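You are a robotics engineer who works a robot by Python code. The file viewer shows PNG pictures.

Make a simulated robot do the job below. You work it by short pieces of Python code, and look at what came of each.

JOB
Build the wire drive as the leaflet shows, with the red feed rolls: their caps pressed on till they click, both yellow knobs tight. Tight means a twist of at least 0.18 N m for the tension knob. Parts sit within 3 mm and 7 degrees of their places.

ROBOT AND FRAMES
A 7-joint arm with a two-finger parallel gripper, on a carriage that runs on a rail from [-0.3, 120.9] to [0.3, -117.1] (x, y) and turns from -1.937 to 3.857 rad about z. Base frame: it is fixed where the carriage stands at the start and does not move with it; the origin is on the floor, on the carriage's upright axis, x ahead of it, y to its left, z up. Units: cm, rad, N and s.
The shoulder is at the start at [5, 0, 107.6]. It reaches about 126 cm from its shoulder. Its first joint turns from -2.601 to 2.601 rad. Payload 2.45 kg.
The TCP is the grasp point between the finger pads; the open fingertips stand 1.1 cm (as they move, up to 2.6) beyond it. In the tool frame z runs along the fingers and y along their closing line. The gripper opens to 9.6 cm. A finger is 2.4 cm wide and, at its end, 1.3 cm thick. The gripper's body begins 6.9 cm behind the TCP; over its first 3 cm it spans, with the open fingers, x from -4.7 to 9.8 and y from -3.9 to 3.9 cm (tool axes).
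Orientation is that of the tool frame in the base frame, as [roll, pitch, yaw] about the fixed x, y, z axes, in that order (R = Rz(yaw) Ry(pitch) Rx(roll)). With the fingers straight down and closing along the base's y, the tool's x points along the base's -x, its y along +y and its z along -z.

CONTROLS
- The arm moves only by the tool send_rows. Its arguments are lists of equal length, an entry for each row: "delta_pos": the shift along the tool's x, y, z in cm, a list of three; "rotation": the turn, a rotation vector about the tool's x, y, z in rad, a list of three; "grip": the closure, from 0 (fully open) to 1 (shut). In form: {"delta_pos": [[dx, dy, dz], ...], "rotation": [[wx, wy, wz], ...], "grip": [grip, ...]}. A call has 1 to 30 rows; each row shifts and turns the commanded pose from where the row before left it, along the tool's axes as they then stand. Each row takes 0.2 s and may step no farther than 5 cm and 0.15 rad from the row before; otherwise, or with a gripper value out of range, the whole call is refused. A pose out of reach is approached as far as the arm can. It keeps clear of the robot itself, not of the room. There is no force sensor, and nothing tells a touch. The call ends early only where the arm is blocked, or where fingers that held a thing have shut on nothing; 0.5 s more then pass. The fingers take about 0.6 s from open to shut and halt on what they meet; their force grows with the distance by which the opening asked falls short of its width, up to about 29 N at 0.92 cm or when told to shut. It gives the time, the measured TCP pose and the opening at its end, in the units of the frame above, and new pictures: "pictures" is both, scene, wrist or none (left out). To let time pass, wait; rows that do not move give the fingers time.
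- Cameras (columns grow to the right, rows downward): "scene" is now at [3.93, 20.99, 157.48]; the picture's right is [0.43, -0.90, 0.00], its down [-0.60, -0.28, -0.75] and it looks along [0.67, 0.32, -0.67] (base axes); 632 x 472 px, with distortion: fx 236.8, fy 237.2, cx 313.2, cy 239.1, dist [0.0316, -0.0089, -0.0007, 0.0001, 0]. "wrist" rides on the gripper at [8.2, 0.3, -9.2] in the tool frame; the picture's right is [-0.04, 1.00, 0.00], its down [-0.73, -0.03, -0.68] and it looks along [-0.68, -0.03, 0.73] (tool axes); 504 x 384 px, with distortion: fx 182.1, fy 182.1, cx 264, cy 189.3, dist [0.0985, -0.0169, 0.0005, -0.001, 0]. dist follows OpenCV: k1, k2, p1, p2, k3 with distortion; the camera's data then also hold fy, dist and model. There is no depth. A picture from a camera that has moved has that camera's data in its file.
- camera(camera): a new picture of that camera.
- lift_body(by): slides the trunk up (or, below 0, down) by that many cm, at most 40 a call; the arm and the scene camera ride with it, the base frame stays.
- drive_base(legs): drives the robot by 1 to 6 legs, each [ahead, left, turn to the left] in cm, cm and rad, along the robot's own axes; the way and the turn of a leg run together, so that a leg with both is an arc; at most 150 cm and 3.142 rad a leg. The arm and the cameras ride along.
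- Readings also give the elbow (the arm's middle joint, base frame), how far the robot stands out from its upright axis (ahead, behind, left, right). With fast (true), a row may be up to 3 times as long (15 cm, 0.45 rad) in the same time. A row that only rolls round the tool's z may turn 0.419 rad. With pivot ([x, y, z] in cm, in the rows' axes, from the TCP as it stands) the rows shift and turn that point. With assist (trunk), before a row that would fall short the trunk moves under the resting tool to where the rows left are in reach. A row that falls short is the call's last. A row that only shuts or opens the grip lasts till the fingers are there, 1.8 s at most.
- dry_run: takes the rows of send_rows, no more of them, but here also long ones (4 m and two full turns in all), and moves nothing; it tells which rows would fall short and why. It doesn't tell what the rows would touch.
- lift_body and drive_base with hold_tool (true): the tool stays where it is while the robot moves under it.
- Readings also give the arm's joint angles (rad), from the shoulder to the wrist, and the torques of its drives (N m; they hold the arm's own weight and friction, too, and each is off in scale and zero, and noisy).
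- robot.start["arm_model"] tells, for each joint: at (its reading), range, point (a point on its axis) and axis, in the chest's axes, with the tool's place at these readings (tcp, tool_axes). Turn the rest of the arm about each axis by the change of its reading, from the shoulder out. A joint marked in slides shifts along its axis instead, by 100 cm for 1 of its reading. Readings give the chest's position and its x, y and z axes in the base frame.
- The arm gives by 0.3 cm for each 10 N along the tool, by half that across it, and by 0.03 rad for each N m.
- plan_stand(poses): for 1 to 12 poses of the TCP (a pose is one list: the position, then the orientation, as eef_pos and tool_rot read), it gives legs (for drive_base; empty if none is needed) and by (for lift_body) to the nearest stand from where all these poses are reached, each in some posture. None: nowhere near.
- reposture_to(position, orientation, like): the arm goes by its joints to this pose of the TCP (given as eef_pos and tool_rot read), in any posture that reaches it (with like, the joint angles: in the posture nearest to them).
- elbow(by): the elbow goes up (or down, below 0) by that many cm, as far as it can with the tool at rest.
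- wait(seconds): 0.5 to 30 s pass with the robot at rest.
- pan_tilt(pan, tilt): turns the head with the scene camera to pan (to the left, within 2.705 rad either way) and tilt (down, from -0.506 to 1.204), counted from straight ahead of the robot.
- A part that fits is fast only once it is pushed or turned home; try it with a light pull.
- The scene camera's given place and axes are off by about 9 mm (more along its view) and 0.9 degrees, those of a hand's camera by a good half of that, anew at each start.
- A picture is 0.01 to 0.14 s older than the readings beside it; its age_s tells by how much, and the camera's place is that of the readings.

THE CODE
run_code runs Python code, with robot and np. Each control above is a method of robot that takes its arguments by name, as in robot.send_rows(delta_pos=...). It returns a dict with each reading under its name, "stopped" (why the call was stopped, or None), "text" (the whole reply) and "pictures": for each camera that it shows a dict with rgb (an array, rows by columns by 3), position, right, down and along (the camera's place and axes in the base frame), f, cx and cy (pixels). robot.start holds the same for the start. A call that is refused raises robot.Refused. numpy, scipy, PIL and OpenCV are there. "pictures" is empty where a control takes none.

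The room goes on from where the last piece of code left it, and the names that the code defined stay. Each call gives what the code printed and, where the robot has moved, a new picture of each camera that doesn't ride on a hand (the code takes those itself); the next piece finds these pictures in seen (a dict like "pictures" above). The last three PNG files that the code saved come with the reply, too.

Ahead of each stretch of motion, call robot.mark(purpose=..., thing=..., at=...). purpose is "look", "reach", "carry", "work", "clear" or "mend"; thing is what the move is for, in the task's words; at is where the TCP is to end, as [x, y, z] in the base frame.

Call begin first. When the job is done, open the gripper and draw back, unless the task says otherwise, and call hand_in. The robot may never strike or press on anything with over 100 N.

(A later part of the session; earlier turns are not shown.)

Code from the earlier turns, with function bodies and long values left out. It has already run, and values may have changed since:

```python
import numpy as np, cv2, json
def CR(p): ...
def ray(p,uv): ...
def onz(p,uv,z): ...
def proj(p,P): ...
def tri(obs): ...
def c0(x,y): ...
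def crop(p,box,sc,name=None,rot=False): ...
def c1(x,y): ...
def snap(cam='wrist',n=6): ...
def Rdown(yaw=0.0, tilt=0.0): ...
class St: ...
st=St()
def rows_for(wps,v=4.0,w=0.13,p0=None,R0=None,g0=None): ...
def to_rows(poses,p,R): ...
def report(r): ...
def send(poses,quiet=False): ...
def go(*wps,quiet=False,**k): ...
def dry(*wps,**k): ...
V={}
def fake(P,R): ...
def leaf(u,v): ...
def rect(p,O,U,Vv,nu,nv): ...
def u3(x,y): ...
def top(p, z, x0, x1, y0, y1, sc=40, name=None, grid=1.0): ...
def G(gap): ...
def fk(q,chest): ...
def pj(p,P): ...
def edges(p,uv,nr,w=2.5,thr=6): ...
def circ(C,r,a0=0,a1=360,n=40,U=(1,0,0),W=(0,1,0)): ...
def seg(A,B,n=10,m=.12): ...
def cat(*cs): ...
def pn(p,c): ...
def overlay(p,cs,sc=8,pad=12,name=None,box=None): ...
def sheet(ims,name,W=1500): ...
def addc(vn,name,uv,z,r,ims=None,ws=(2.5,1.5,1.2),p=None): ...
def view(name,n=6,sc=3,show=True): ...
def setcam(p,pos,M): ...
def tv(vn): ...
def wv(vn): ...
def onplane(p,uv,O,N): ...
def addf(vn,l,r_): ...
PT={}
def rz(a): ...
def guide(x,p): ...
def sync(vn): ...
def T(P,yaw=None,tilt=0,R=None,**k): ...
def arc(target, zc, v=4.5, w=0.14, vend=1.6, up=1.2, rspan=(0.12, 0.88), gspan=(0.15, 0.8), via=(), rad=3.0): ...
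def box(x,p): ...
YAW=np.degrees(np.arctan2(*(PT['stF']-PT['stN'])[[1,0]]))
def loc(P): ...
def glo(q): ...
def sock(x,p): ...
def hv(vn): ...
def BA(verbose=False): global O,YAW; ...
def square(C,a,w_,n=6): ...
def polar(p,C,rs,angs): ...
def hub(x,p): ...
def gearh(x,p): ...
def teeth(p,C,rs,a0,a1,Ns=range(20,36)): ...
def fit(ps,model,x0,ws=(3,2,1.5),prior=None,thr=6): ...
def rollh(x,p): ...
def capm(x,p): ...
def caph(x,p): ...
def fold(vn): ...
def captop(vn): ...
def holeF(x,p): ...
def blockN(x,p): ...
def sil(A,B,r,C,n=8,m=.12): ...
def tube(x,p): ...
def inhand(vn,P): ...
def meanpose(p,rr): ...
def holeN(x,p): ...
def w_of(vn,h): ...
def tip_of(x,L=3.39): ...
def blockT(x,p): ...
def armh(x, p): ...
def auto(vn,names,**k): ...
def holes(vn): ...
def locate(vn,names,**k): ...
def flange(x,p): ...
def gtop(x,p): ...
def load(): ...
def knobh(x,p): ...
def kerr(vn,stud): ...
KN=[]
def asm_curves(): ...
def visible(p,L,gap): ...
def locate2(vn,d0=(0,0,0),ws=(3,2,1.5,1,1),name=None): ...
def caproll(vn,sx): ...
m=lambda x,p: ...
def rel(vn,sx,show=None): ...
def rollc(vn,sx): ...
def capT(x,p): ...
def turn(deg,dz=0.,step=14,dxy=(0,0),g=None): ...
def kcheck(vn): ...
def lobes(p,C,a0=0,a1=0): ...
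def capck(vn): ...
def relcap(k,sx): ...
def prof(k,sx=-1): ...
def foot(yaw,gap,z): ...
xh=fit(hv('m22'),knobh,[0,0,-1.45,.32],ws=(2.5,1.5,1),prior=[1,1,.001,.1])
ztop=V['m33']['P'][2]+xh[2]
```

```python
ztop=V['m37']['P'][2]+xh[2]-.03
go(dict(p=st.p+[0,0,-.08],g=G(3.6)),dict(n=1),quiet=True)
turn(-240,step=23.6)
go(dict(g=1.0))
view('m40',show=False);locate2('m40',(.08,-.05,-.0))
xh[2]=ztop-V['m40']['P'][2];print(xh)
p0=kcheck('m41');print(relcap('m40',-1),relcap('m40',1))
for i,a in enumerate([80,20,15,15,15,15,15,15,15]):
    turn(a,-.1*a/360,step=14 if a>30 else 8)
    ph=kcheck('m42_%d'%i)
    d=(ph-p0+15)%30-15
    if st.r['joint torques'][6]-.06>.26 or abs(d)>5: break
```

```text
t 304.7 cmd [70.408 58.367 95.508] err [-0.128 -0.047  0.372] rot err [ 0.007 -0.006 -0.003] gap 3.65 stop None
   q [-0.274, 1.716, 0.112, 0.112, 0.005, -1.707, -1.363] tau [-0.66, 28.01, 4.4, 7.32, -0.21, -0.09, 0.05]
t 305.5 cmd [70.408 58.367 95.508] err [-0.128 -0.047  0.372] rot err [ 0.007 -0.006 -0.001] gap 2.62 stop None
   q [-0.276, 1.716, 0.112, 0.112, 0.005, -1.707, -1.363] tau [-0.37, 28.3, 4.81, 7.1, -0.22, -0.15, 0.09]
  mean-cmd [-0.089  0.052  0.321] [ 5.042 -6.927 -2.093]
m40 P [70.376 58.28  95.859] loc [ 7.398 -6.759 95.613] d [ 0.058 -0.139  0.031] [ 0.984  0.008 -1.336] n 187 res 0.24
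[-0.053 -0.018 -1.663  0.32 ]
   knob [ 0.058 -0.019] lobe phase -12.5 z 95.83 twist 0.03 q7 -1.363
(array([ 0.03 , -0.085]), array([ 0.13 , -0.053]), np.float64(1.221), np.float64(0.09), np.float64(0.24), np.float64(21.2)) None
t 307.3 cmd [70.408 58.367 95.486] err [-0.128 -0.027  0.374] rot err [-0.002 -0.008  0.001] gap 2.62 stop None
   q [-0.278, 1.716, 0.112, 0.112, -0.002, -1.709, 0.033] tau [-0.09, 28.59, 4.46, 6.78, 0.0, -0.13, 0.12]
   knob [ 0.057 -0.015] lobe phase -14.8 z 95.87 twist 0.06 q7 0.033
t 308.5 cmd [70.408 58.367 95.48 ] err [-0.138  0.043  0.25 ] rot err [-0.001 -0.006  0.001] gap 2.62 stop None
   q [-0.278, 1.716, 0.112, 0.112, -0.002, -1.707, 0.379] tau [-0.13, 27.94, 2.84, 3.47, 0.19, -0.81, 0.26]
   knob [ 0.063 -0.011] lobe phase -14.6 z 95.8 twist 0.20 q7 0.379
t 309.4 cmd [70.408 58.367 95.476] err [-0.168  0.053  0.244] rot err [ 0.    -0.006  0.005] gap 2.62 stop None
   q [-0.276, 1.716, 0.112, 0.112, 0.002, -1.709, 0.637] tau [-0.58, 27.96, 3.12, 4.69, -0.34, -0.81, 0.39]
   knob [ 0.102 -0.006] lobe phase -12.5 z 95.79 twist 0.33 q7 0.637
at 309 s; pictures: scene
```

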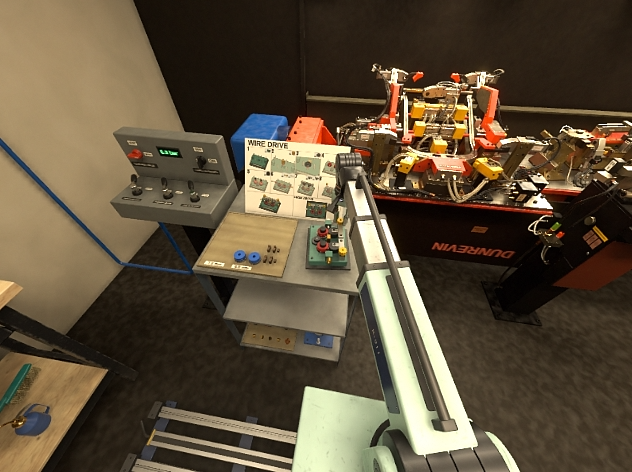

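```python
turn(10,0,step=5,g=1.0)
kcheck('m43');view('m44',sc=3);locate2('m44',(.08,-.05,-.0))
print(relcap('m44',-1),relcap('m44',1))
```

```text
t 310.3 cmd [70.408 58.367 95.476] err [-0.208  0.003  0.384] rot err [ 0.001 -0.004  0.004] gap 2.58 stop None
   q [-0.278, 1.716, 0.112, 0.112, 0.0, -1.709, 0.813] tau [0.05, 28.58, 4.27, 7.0, -0.38, -0.26, 0.5]
   knob [ 0.153 -0.011] lobe phase -6.7 z 95.83 twist 0.44 q7 0.813
  mean-cmd [-0.171  0.087  0.356] [ 0.81  -4.32   4.327]
m44 P [70.241 58.455 95.86 ] loc [ 7.286 -6.569 95.614] d [0.004 0.001 0.028] [-1.079  0.39   1.382] n 143 res 0.18
None (array([-0.021,  0.007]), array([-0.022, -0.02 ]), np.float64(1.18), np.float64(0.14), np.float64(0.15), np.float64(11.9))
at 310 s; pictures: scene, m44.png
```

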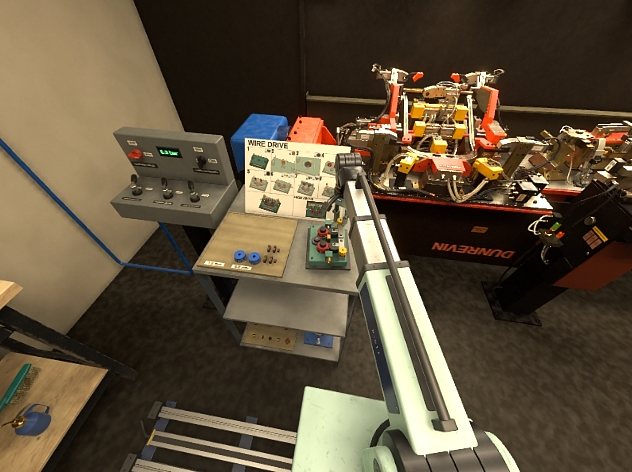

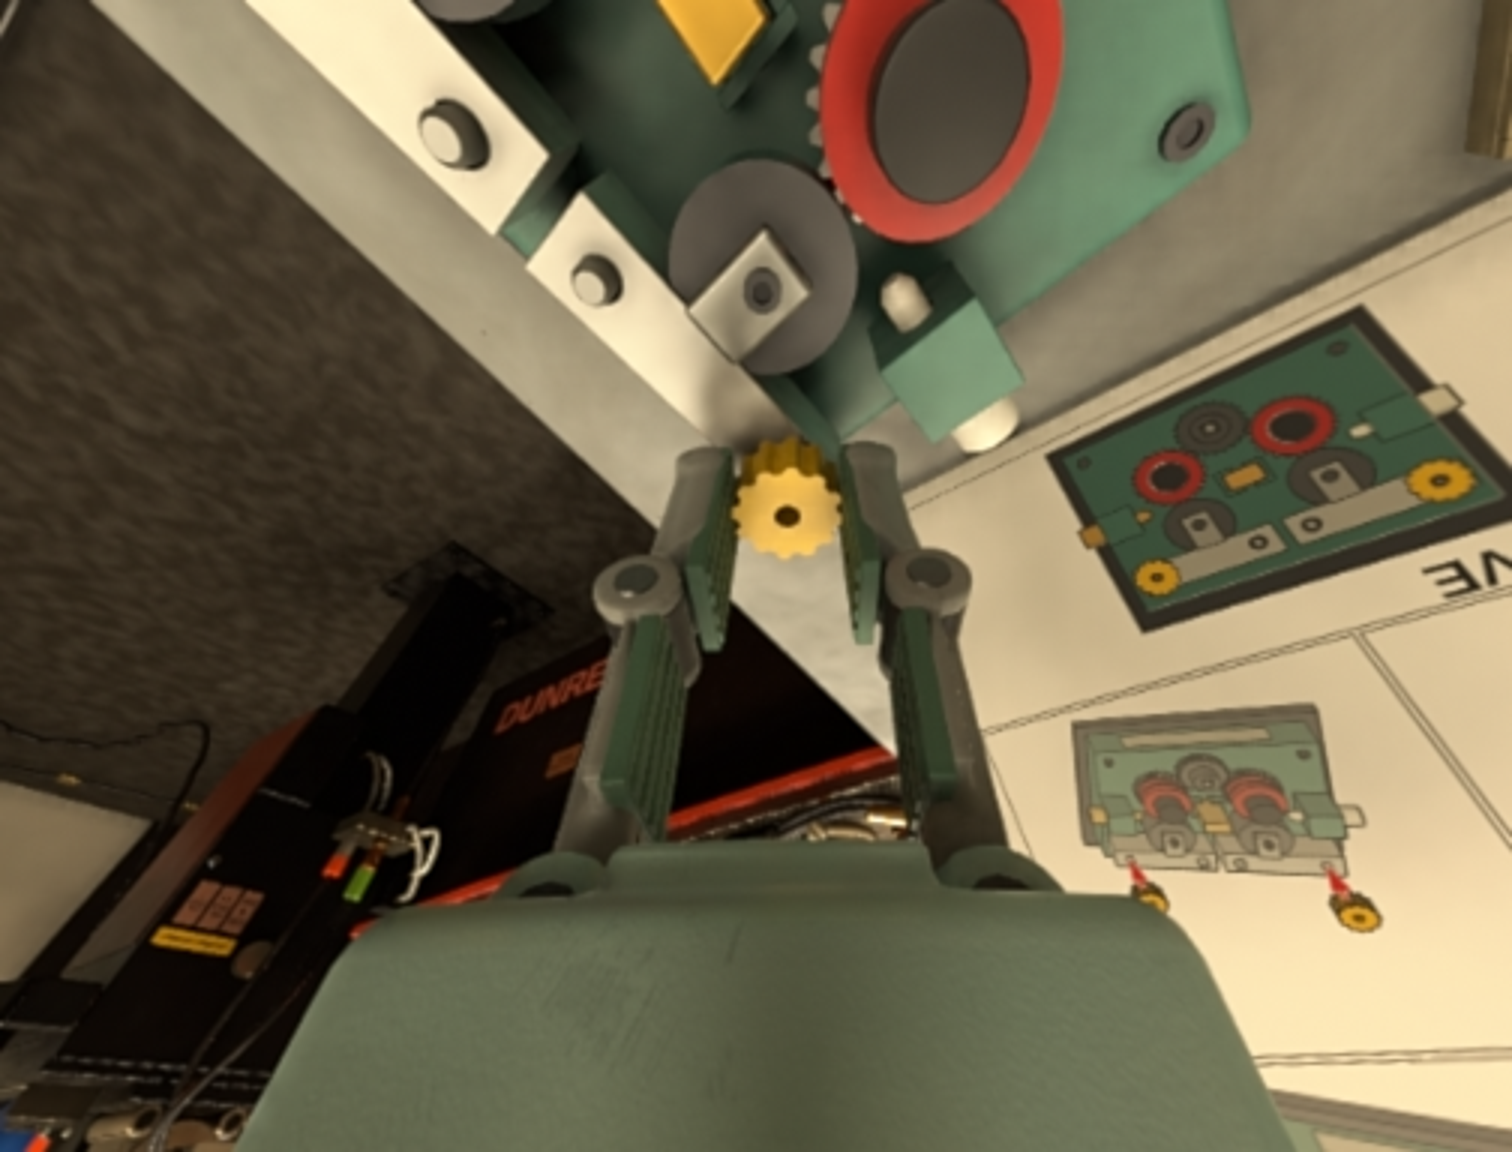

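```python
def prof2(k,sx=-1):
    q=wv(k);ax=glo([sx*3.613,0,91.73]);C=np.array(q['position'])-ax;a=np.degrees(np.arctan2(C[1],C[0]));t=np.array([-C[1],C[0],0])/np.hypot(*C[:2])
    x1=fit(q,lambda x,p:circ(ax+[x[0],x[1],0],2.0,a-55,a+55,30),[0,0],ws=(3,2,1.5,1));r1=fit.res
    c=ax+[x1[0],x1[1],0]
    m=lambda x,p:circ(c+[0,0,x[0]]+t*x[1],1.2,a-50,a+50,20)
    x2=fit(q,m,[0,0],ws=(3,2,1.5,1));r2=fit.res
    print(k,'near' if sx<0 else 'far','from %.0f'%a,'dz,side',np.round(x2,3),'res',round(r1,2),round(r2,2))
    return overlay(q,[circ(c,2.0,a-55,a+55,12),m(x2,0)],5,22)
ims=[]
for k,s in [('m28',-1),('m37',-1),('m40',-1),('m28',1),('m37',1),('m42_0',1),('kc_c0',-1),('kc_b',-1),('kc_c0',1)]:
    try: ims.append(prof2(k,s))
    except Exception as ex: print(k,s,ex)
sheet(ims,'cmp.png',W=1700)
```

```text
m28 near from -4 dz,side [ 0.112 -0.028] res 0.05 0.06
m37 near from -4 dz,side [ 0.103 -0.014] res 0.05 0.03
m40 near from -48 dz,side [ 0.087 -0.052] res 0.06 0.05
m28 far from -11 dz,side [ 0.097 -0.012] res 0.06 0.04
m37 far from -11 dz,side [ 0.1  -0.03] res 0.03 0.04
m42_0 far from -114 dz,side [ 0.019 -0.016] res 0.05 0.04
kc_c0 near from -83 dz,side [ 0.178 -0.064] res 0.08 0.06
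kc_b near from -54 dz,side [ 0.223 -0.077] res 0.06 0.04
kc_c0 far from -111 dz,side [ 0.04 -0.01] res 0.04 0.05
at 310 s; pictures: cmp.png
```

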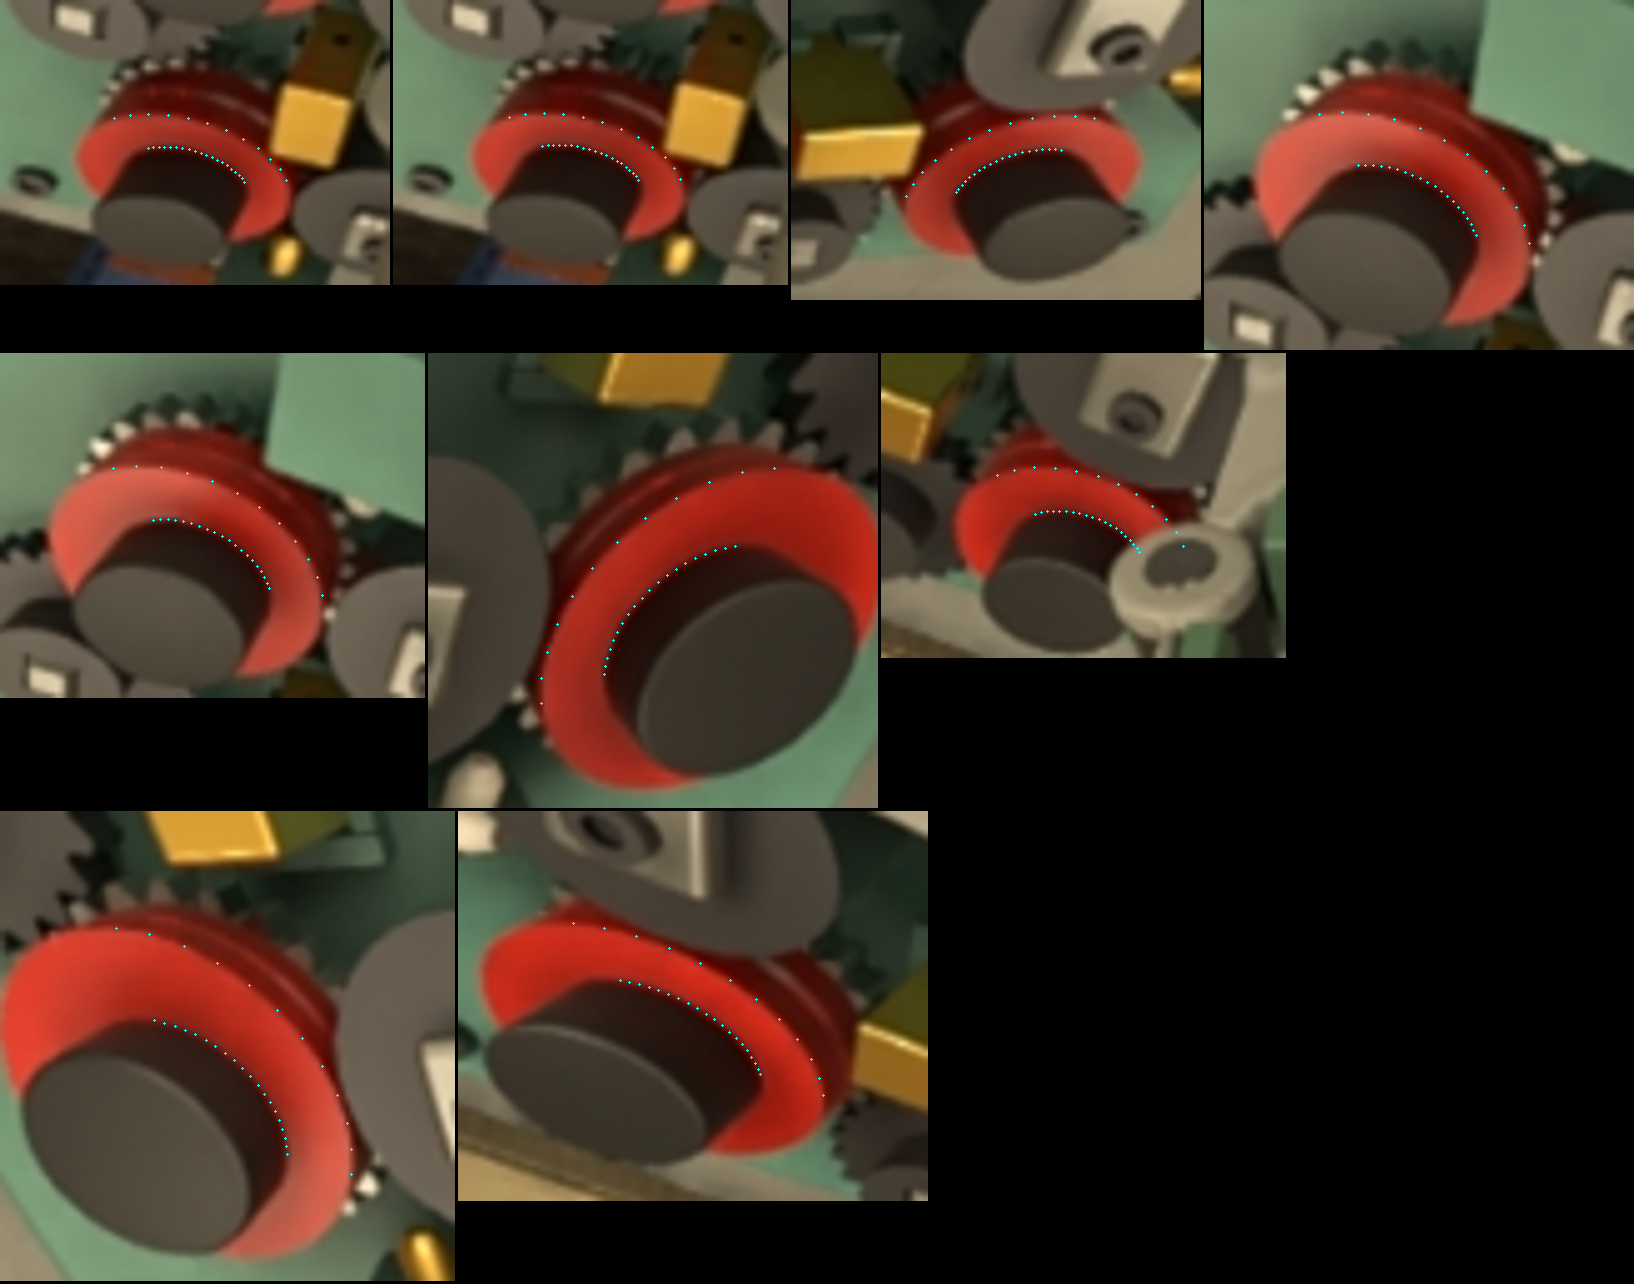

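```python
KN.append((7.42,-6.67,91.9,93.92,1.38))
robot.mark(purpose='clear',thing='second yellow tension knob (far stud)',at=[47.,62.,108.])
go(dict(p=st.p+[0,0,.15],g=G(3.7)),dict(n=2),quiet=True)
send(arc(T(glo([-2.5,-1.5,99.3]),YAW,g=0.0),99.55,rspan=(.22,.95),gspan=(.25,.9),vend=2.0))
view('z0',sc=3);locate2('z0',(.05,-.05,0),name='ov.png')
ims=[prof2('z0',-1),prof2('z0',1),prof2('cr0',-1),prof2('cr0',1),prof2('cs5',-1)]
print(relcap('z0',-1),relcap('z0',1))
for c in ['capN','capF']:
    x=fit([wv(n) for n in (['z0','m28','m37','m40'] if c=='capN' else ['z0','m28','m37','m42_0'])],lambda x,p:circ(x[:3],x[3],n=36),np.r_[PT[c]+[0,0,.07],1.19]);print(c,loc(x[:3]),x[3],fit.res,fit.n)
```

```text
t 312.9 cmd [59.888 62.233 99.547] err [-0.208  0.067  0.383] rot err [ 0.002 -0.005 -0.004] gap 9.59 stop None
   q [-0.389, 1.803, 0.073, 0.073, -0.002, -1.798, 0.264] tau [-0.75, 25.09, 7.7, 11.36, -0.26, -0.09, -0.01]
  mean-cmd [-0.159  0.111  0.331] [ 0.911 -4.013 -5.151]
z0 P [59.788 62.296 99.947] loc [-2.591 -1.425 99.7  ] d [ 0.059 -0.048  0.069] [-0.825 -0.039 -0.865] n 114 res 0.23
z0 near from -165 dz,side [-0.01   0.004] res 0.06 0.04
z0 far from -169 dz,side [0.073 0.006] res 0.06 0.07
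cr0 near from -177 dz,side [0.061 0.019] res 0.05 0.06
cr0 far from -175 dz,side [0.066 0.006] res 0.06 0.09
cs5 near from -176 dz,side [0.004 0.009] res 0.05 0.03
(array([-0.026,  0.017]), array([0.004, 0.003]), np.float64(1.181), np.float64(0.12), np.float64(0.17), np.float64(17.1)) (array([0.008, 0.022]), array([0.051, 0.006]), np.float64(1.185), np.float64(0.12), np.float64(0.13), np.float64(21.1))
capN [-3.665 -0.039 93.012] 1.2220298459474812 0.2943039123332656 144
capF [ 3.582  0.03  93.044] 1.190204202026315 0.4401494456930518 143
at 313 s; pictures: scene, z0.png, ov.png
```

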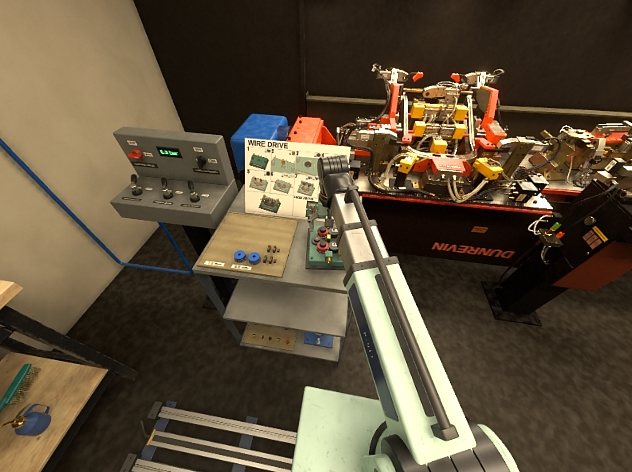

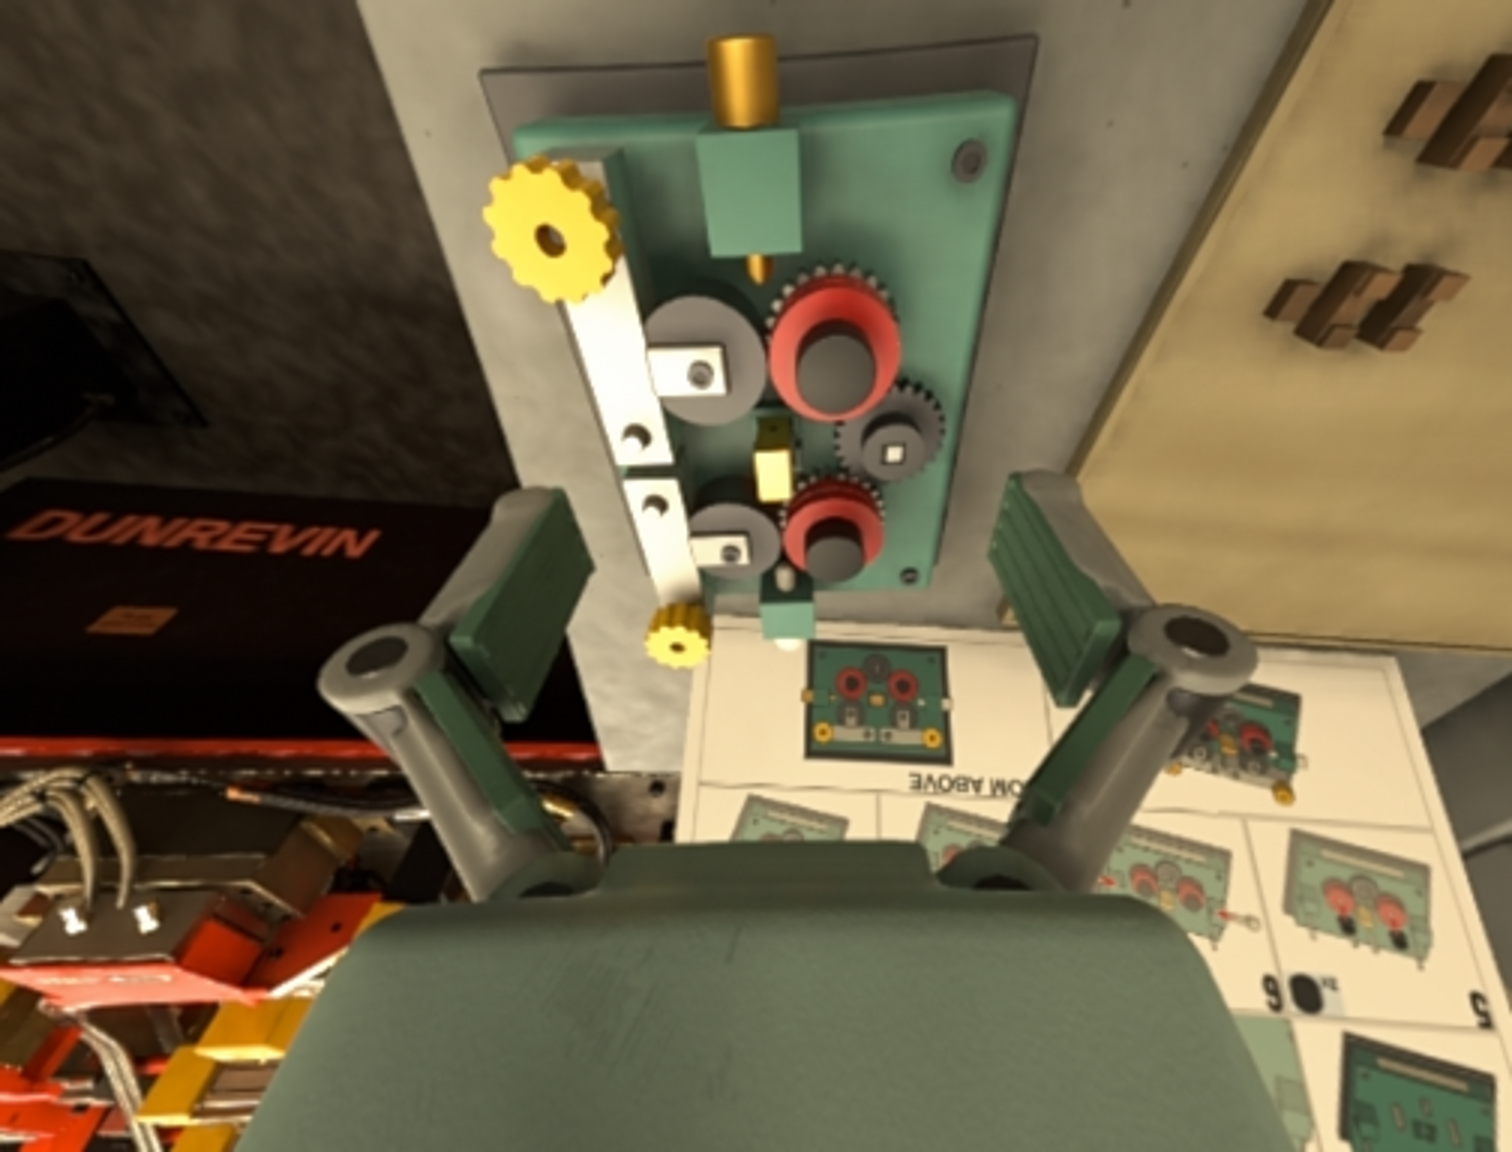

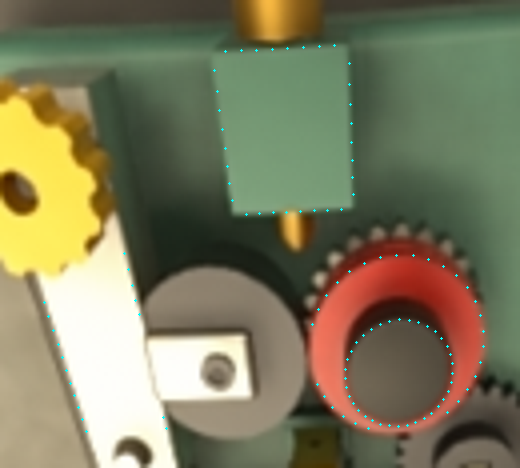

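```python
robot.mark(purpose='clear',thing='wire drive',at=[47.,60.5,108.])
p0=st.p.copy();p1=np.array([47.,60.5,108.]);u=np.linspace(0,1,8)[1:];u=u*u*(3-2*u)
send([(p0+(p1-p0)*t,st.R,0.0) for t in u])
view('z1',sc=3)
sheet([np.array(crop(V['m28'],(175,68,245,160),6)),np.array(crop(V['m40'],(100,60,420,270),3)),np.array(crop(V['kc_c4'],(190,50,295,125),6)),np.array(crop(V['z0'],(220,5,280,100),6))],'cmp.png',W=1500)
```

```text
t 315.2 cmd [ 47.   60.5 108. ] err [-0.07  0.04  0.37] rot err [ 0.002 -0.005 -0.004] gap 9.59 stop None
   q [-0.459, 2.018, 0.028, 0.028, -0.002, -2.012, 0.333] tau [-0.16, 18.22, 14.08, 20.3, -0.13, -0.16, 0.04]
  mean-cmd [-0.075  0.042  0.36 ] [ 1.719 -5.046 -4.938]
at 315 s; pictures: scene, z1.png, cmp.png
```

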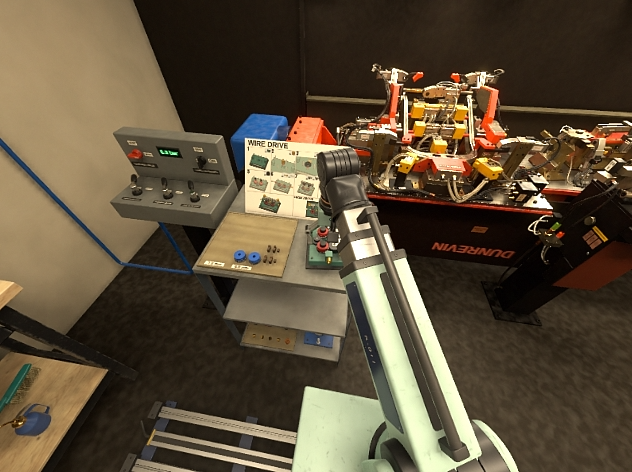

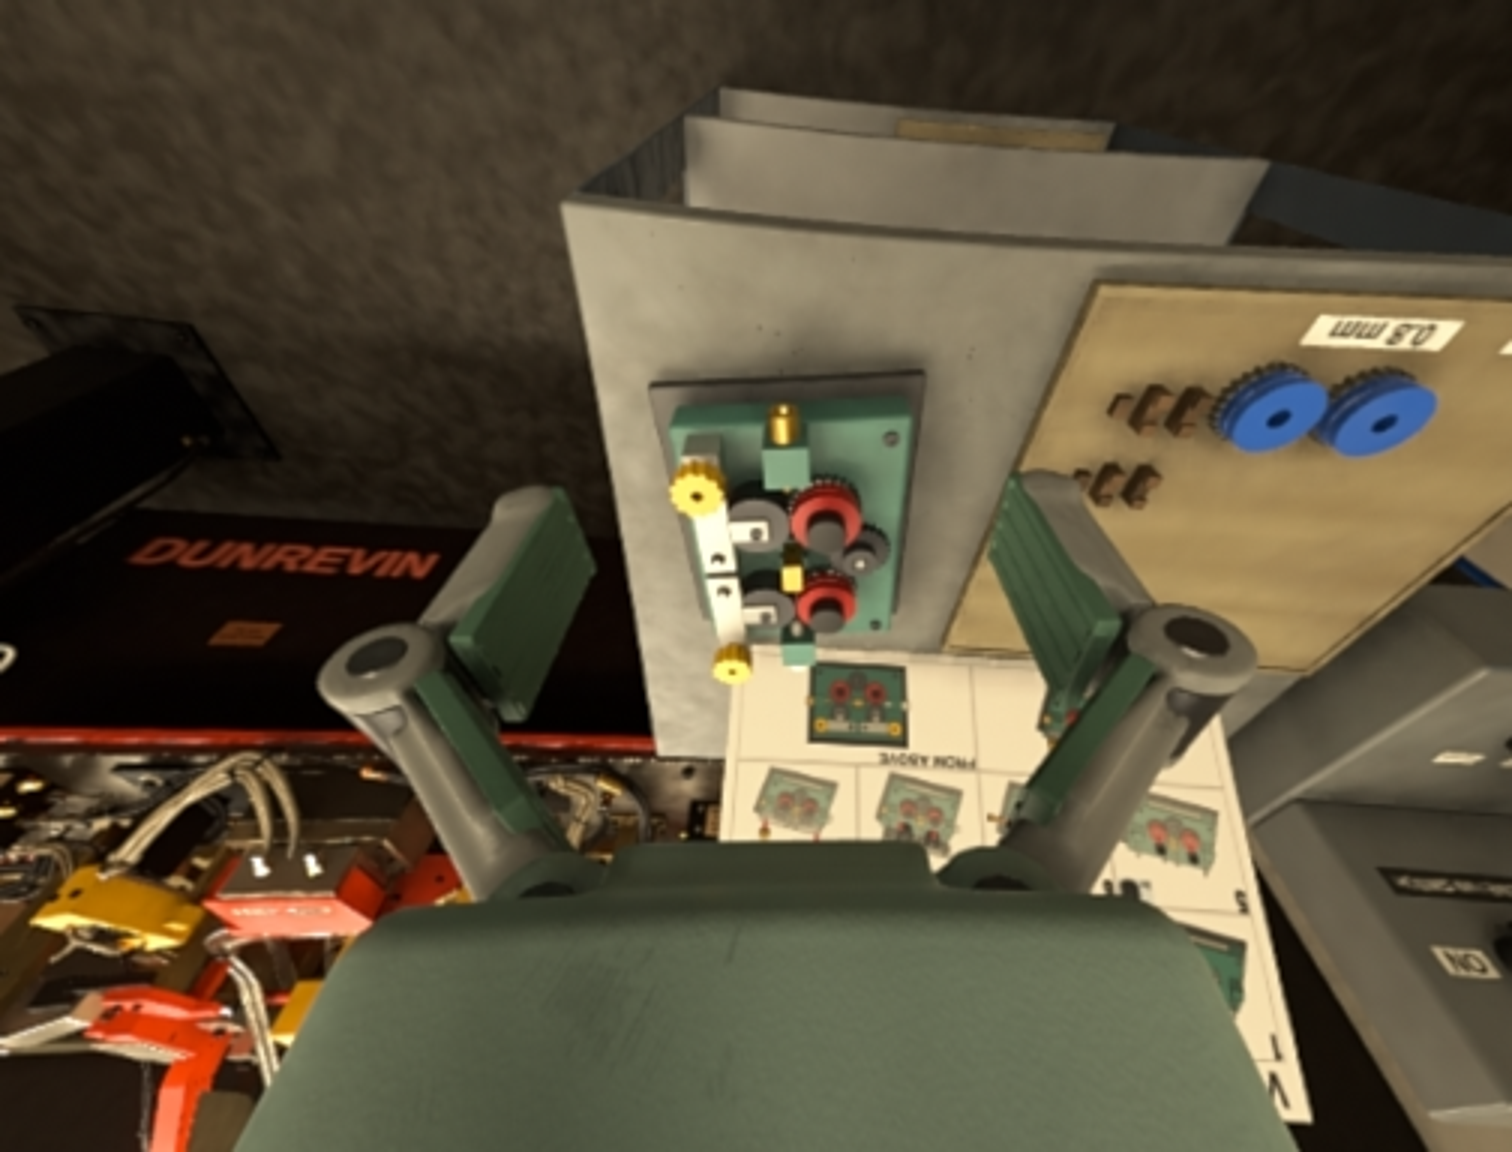

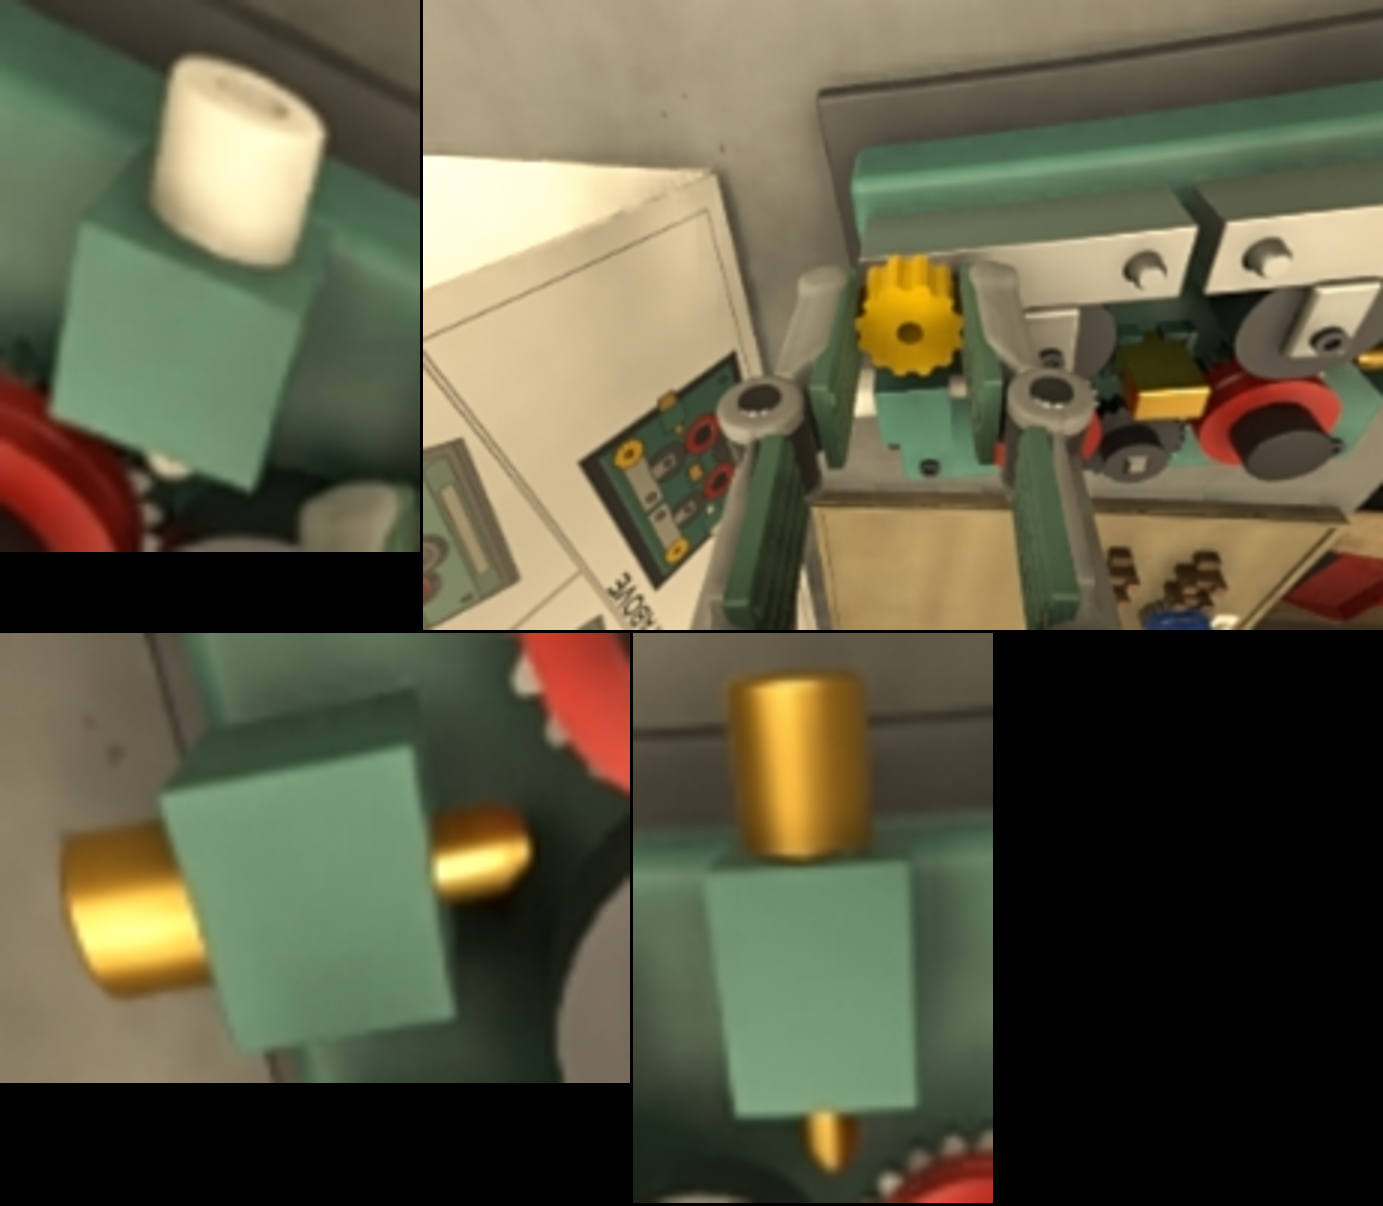

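Request:
hand_in()

```text
Handed in.
```

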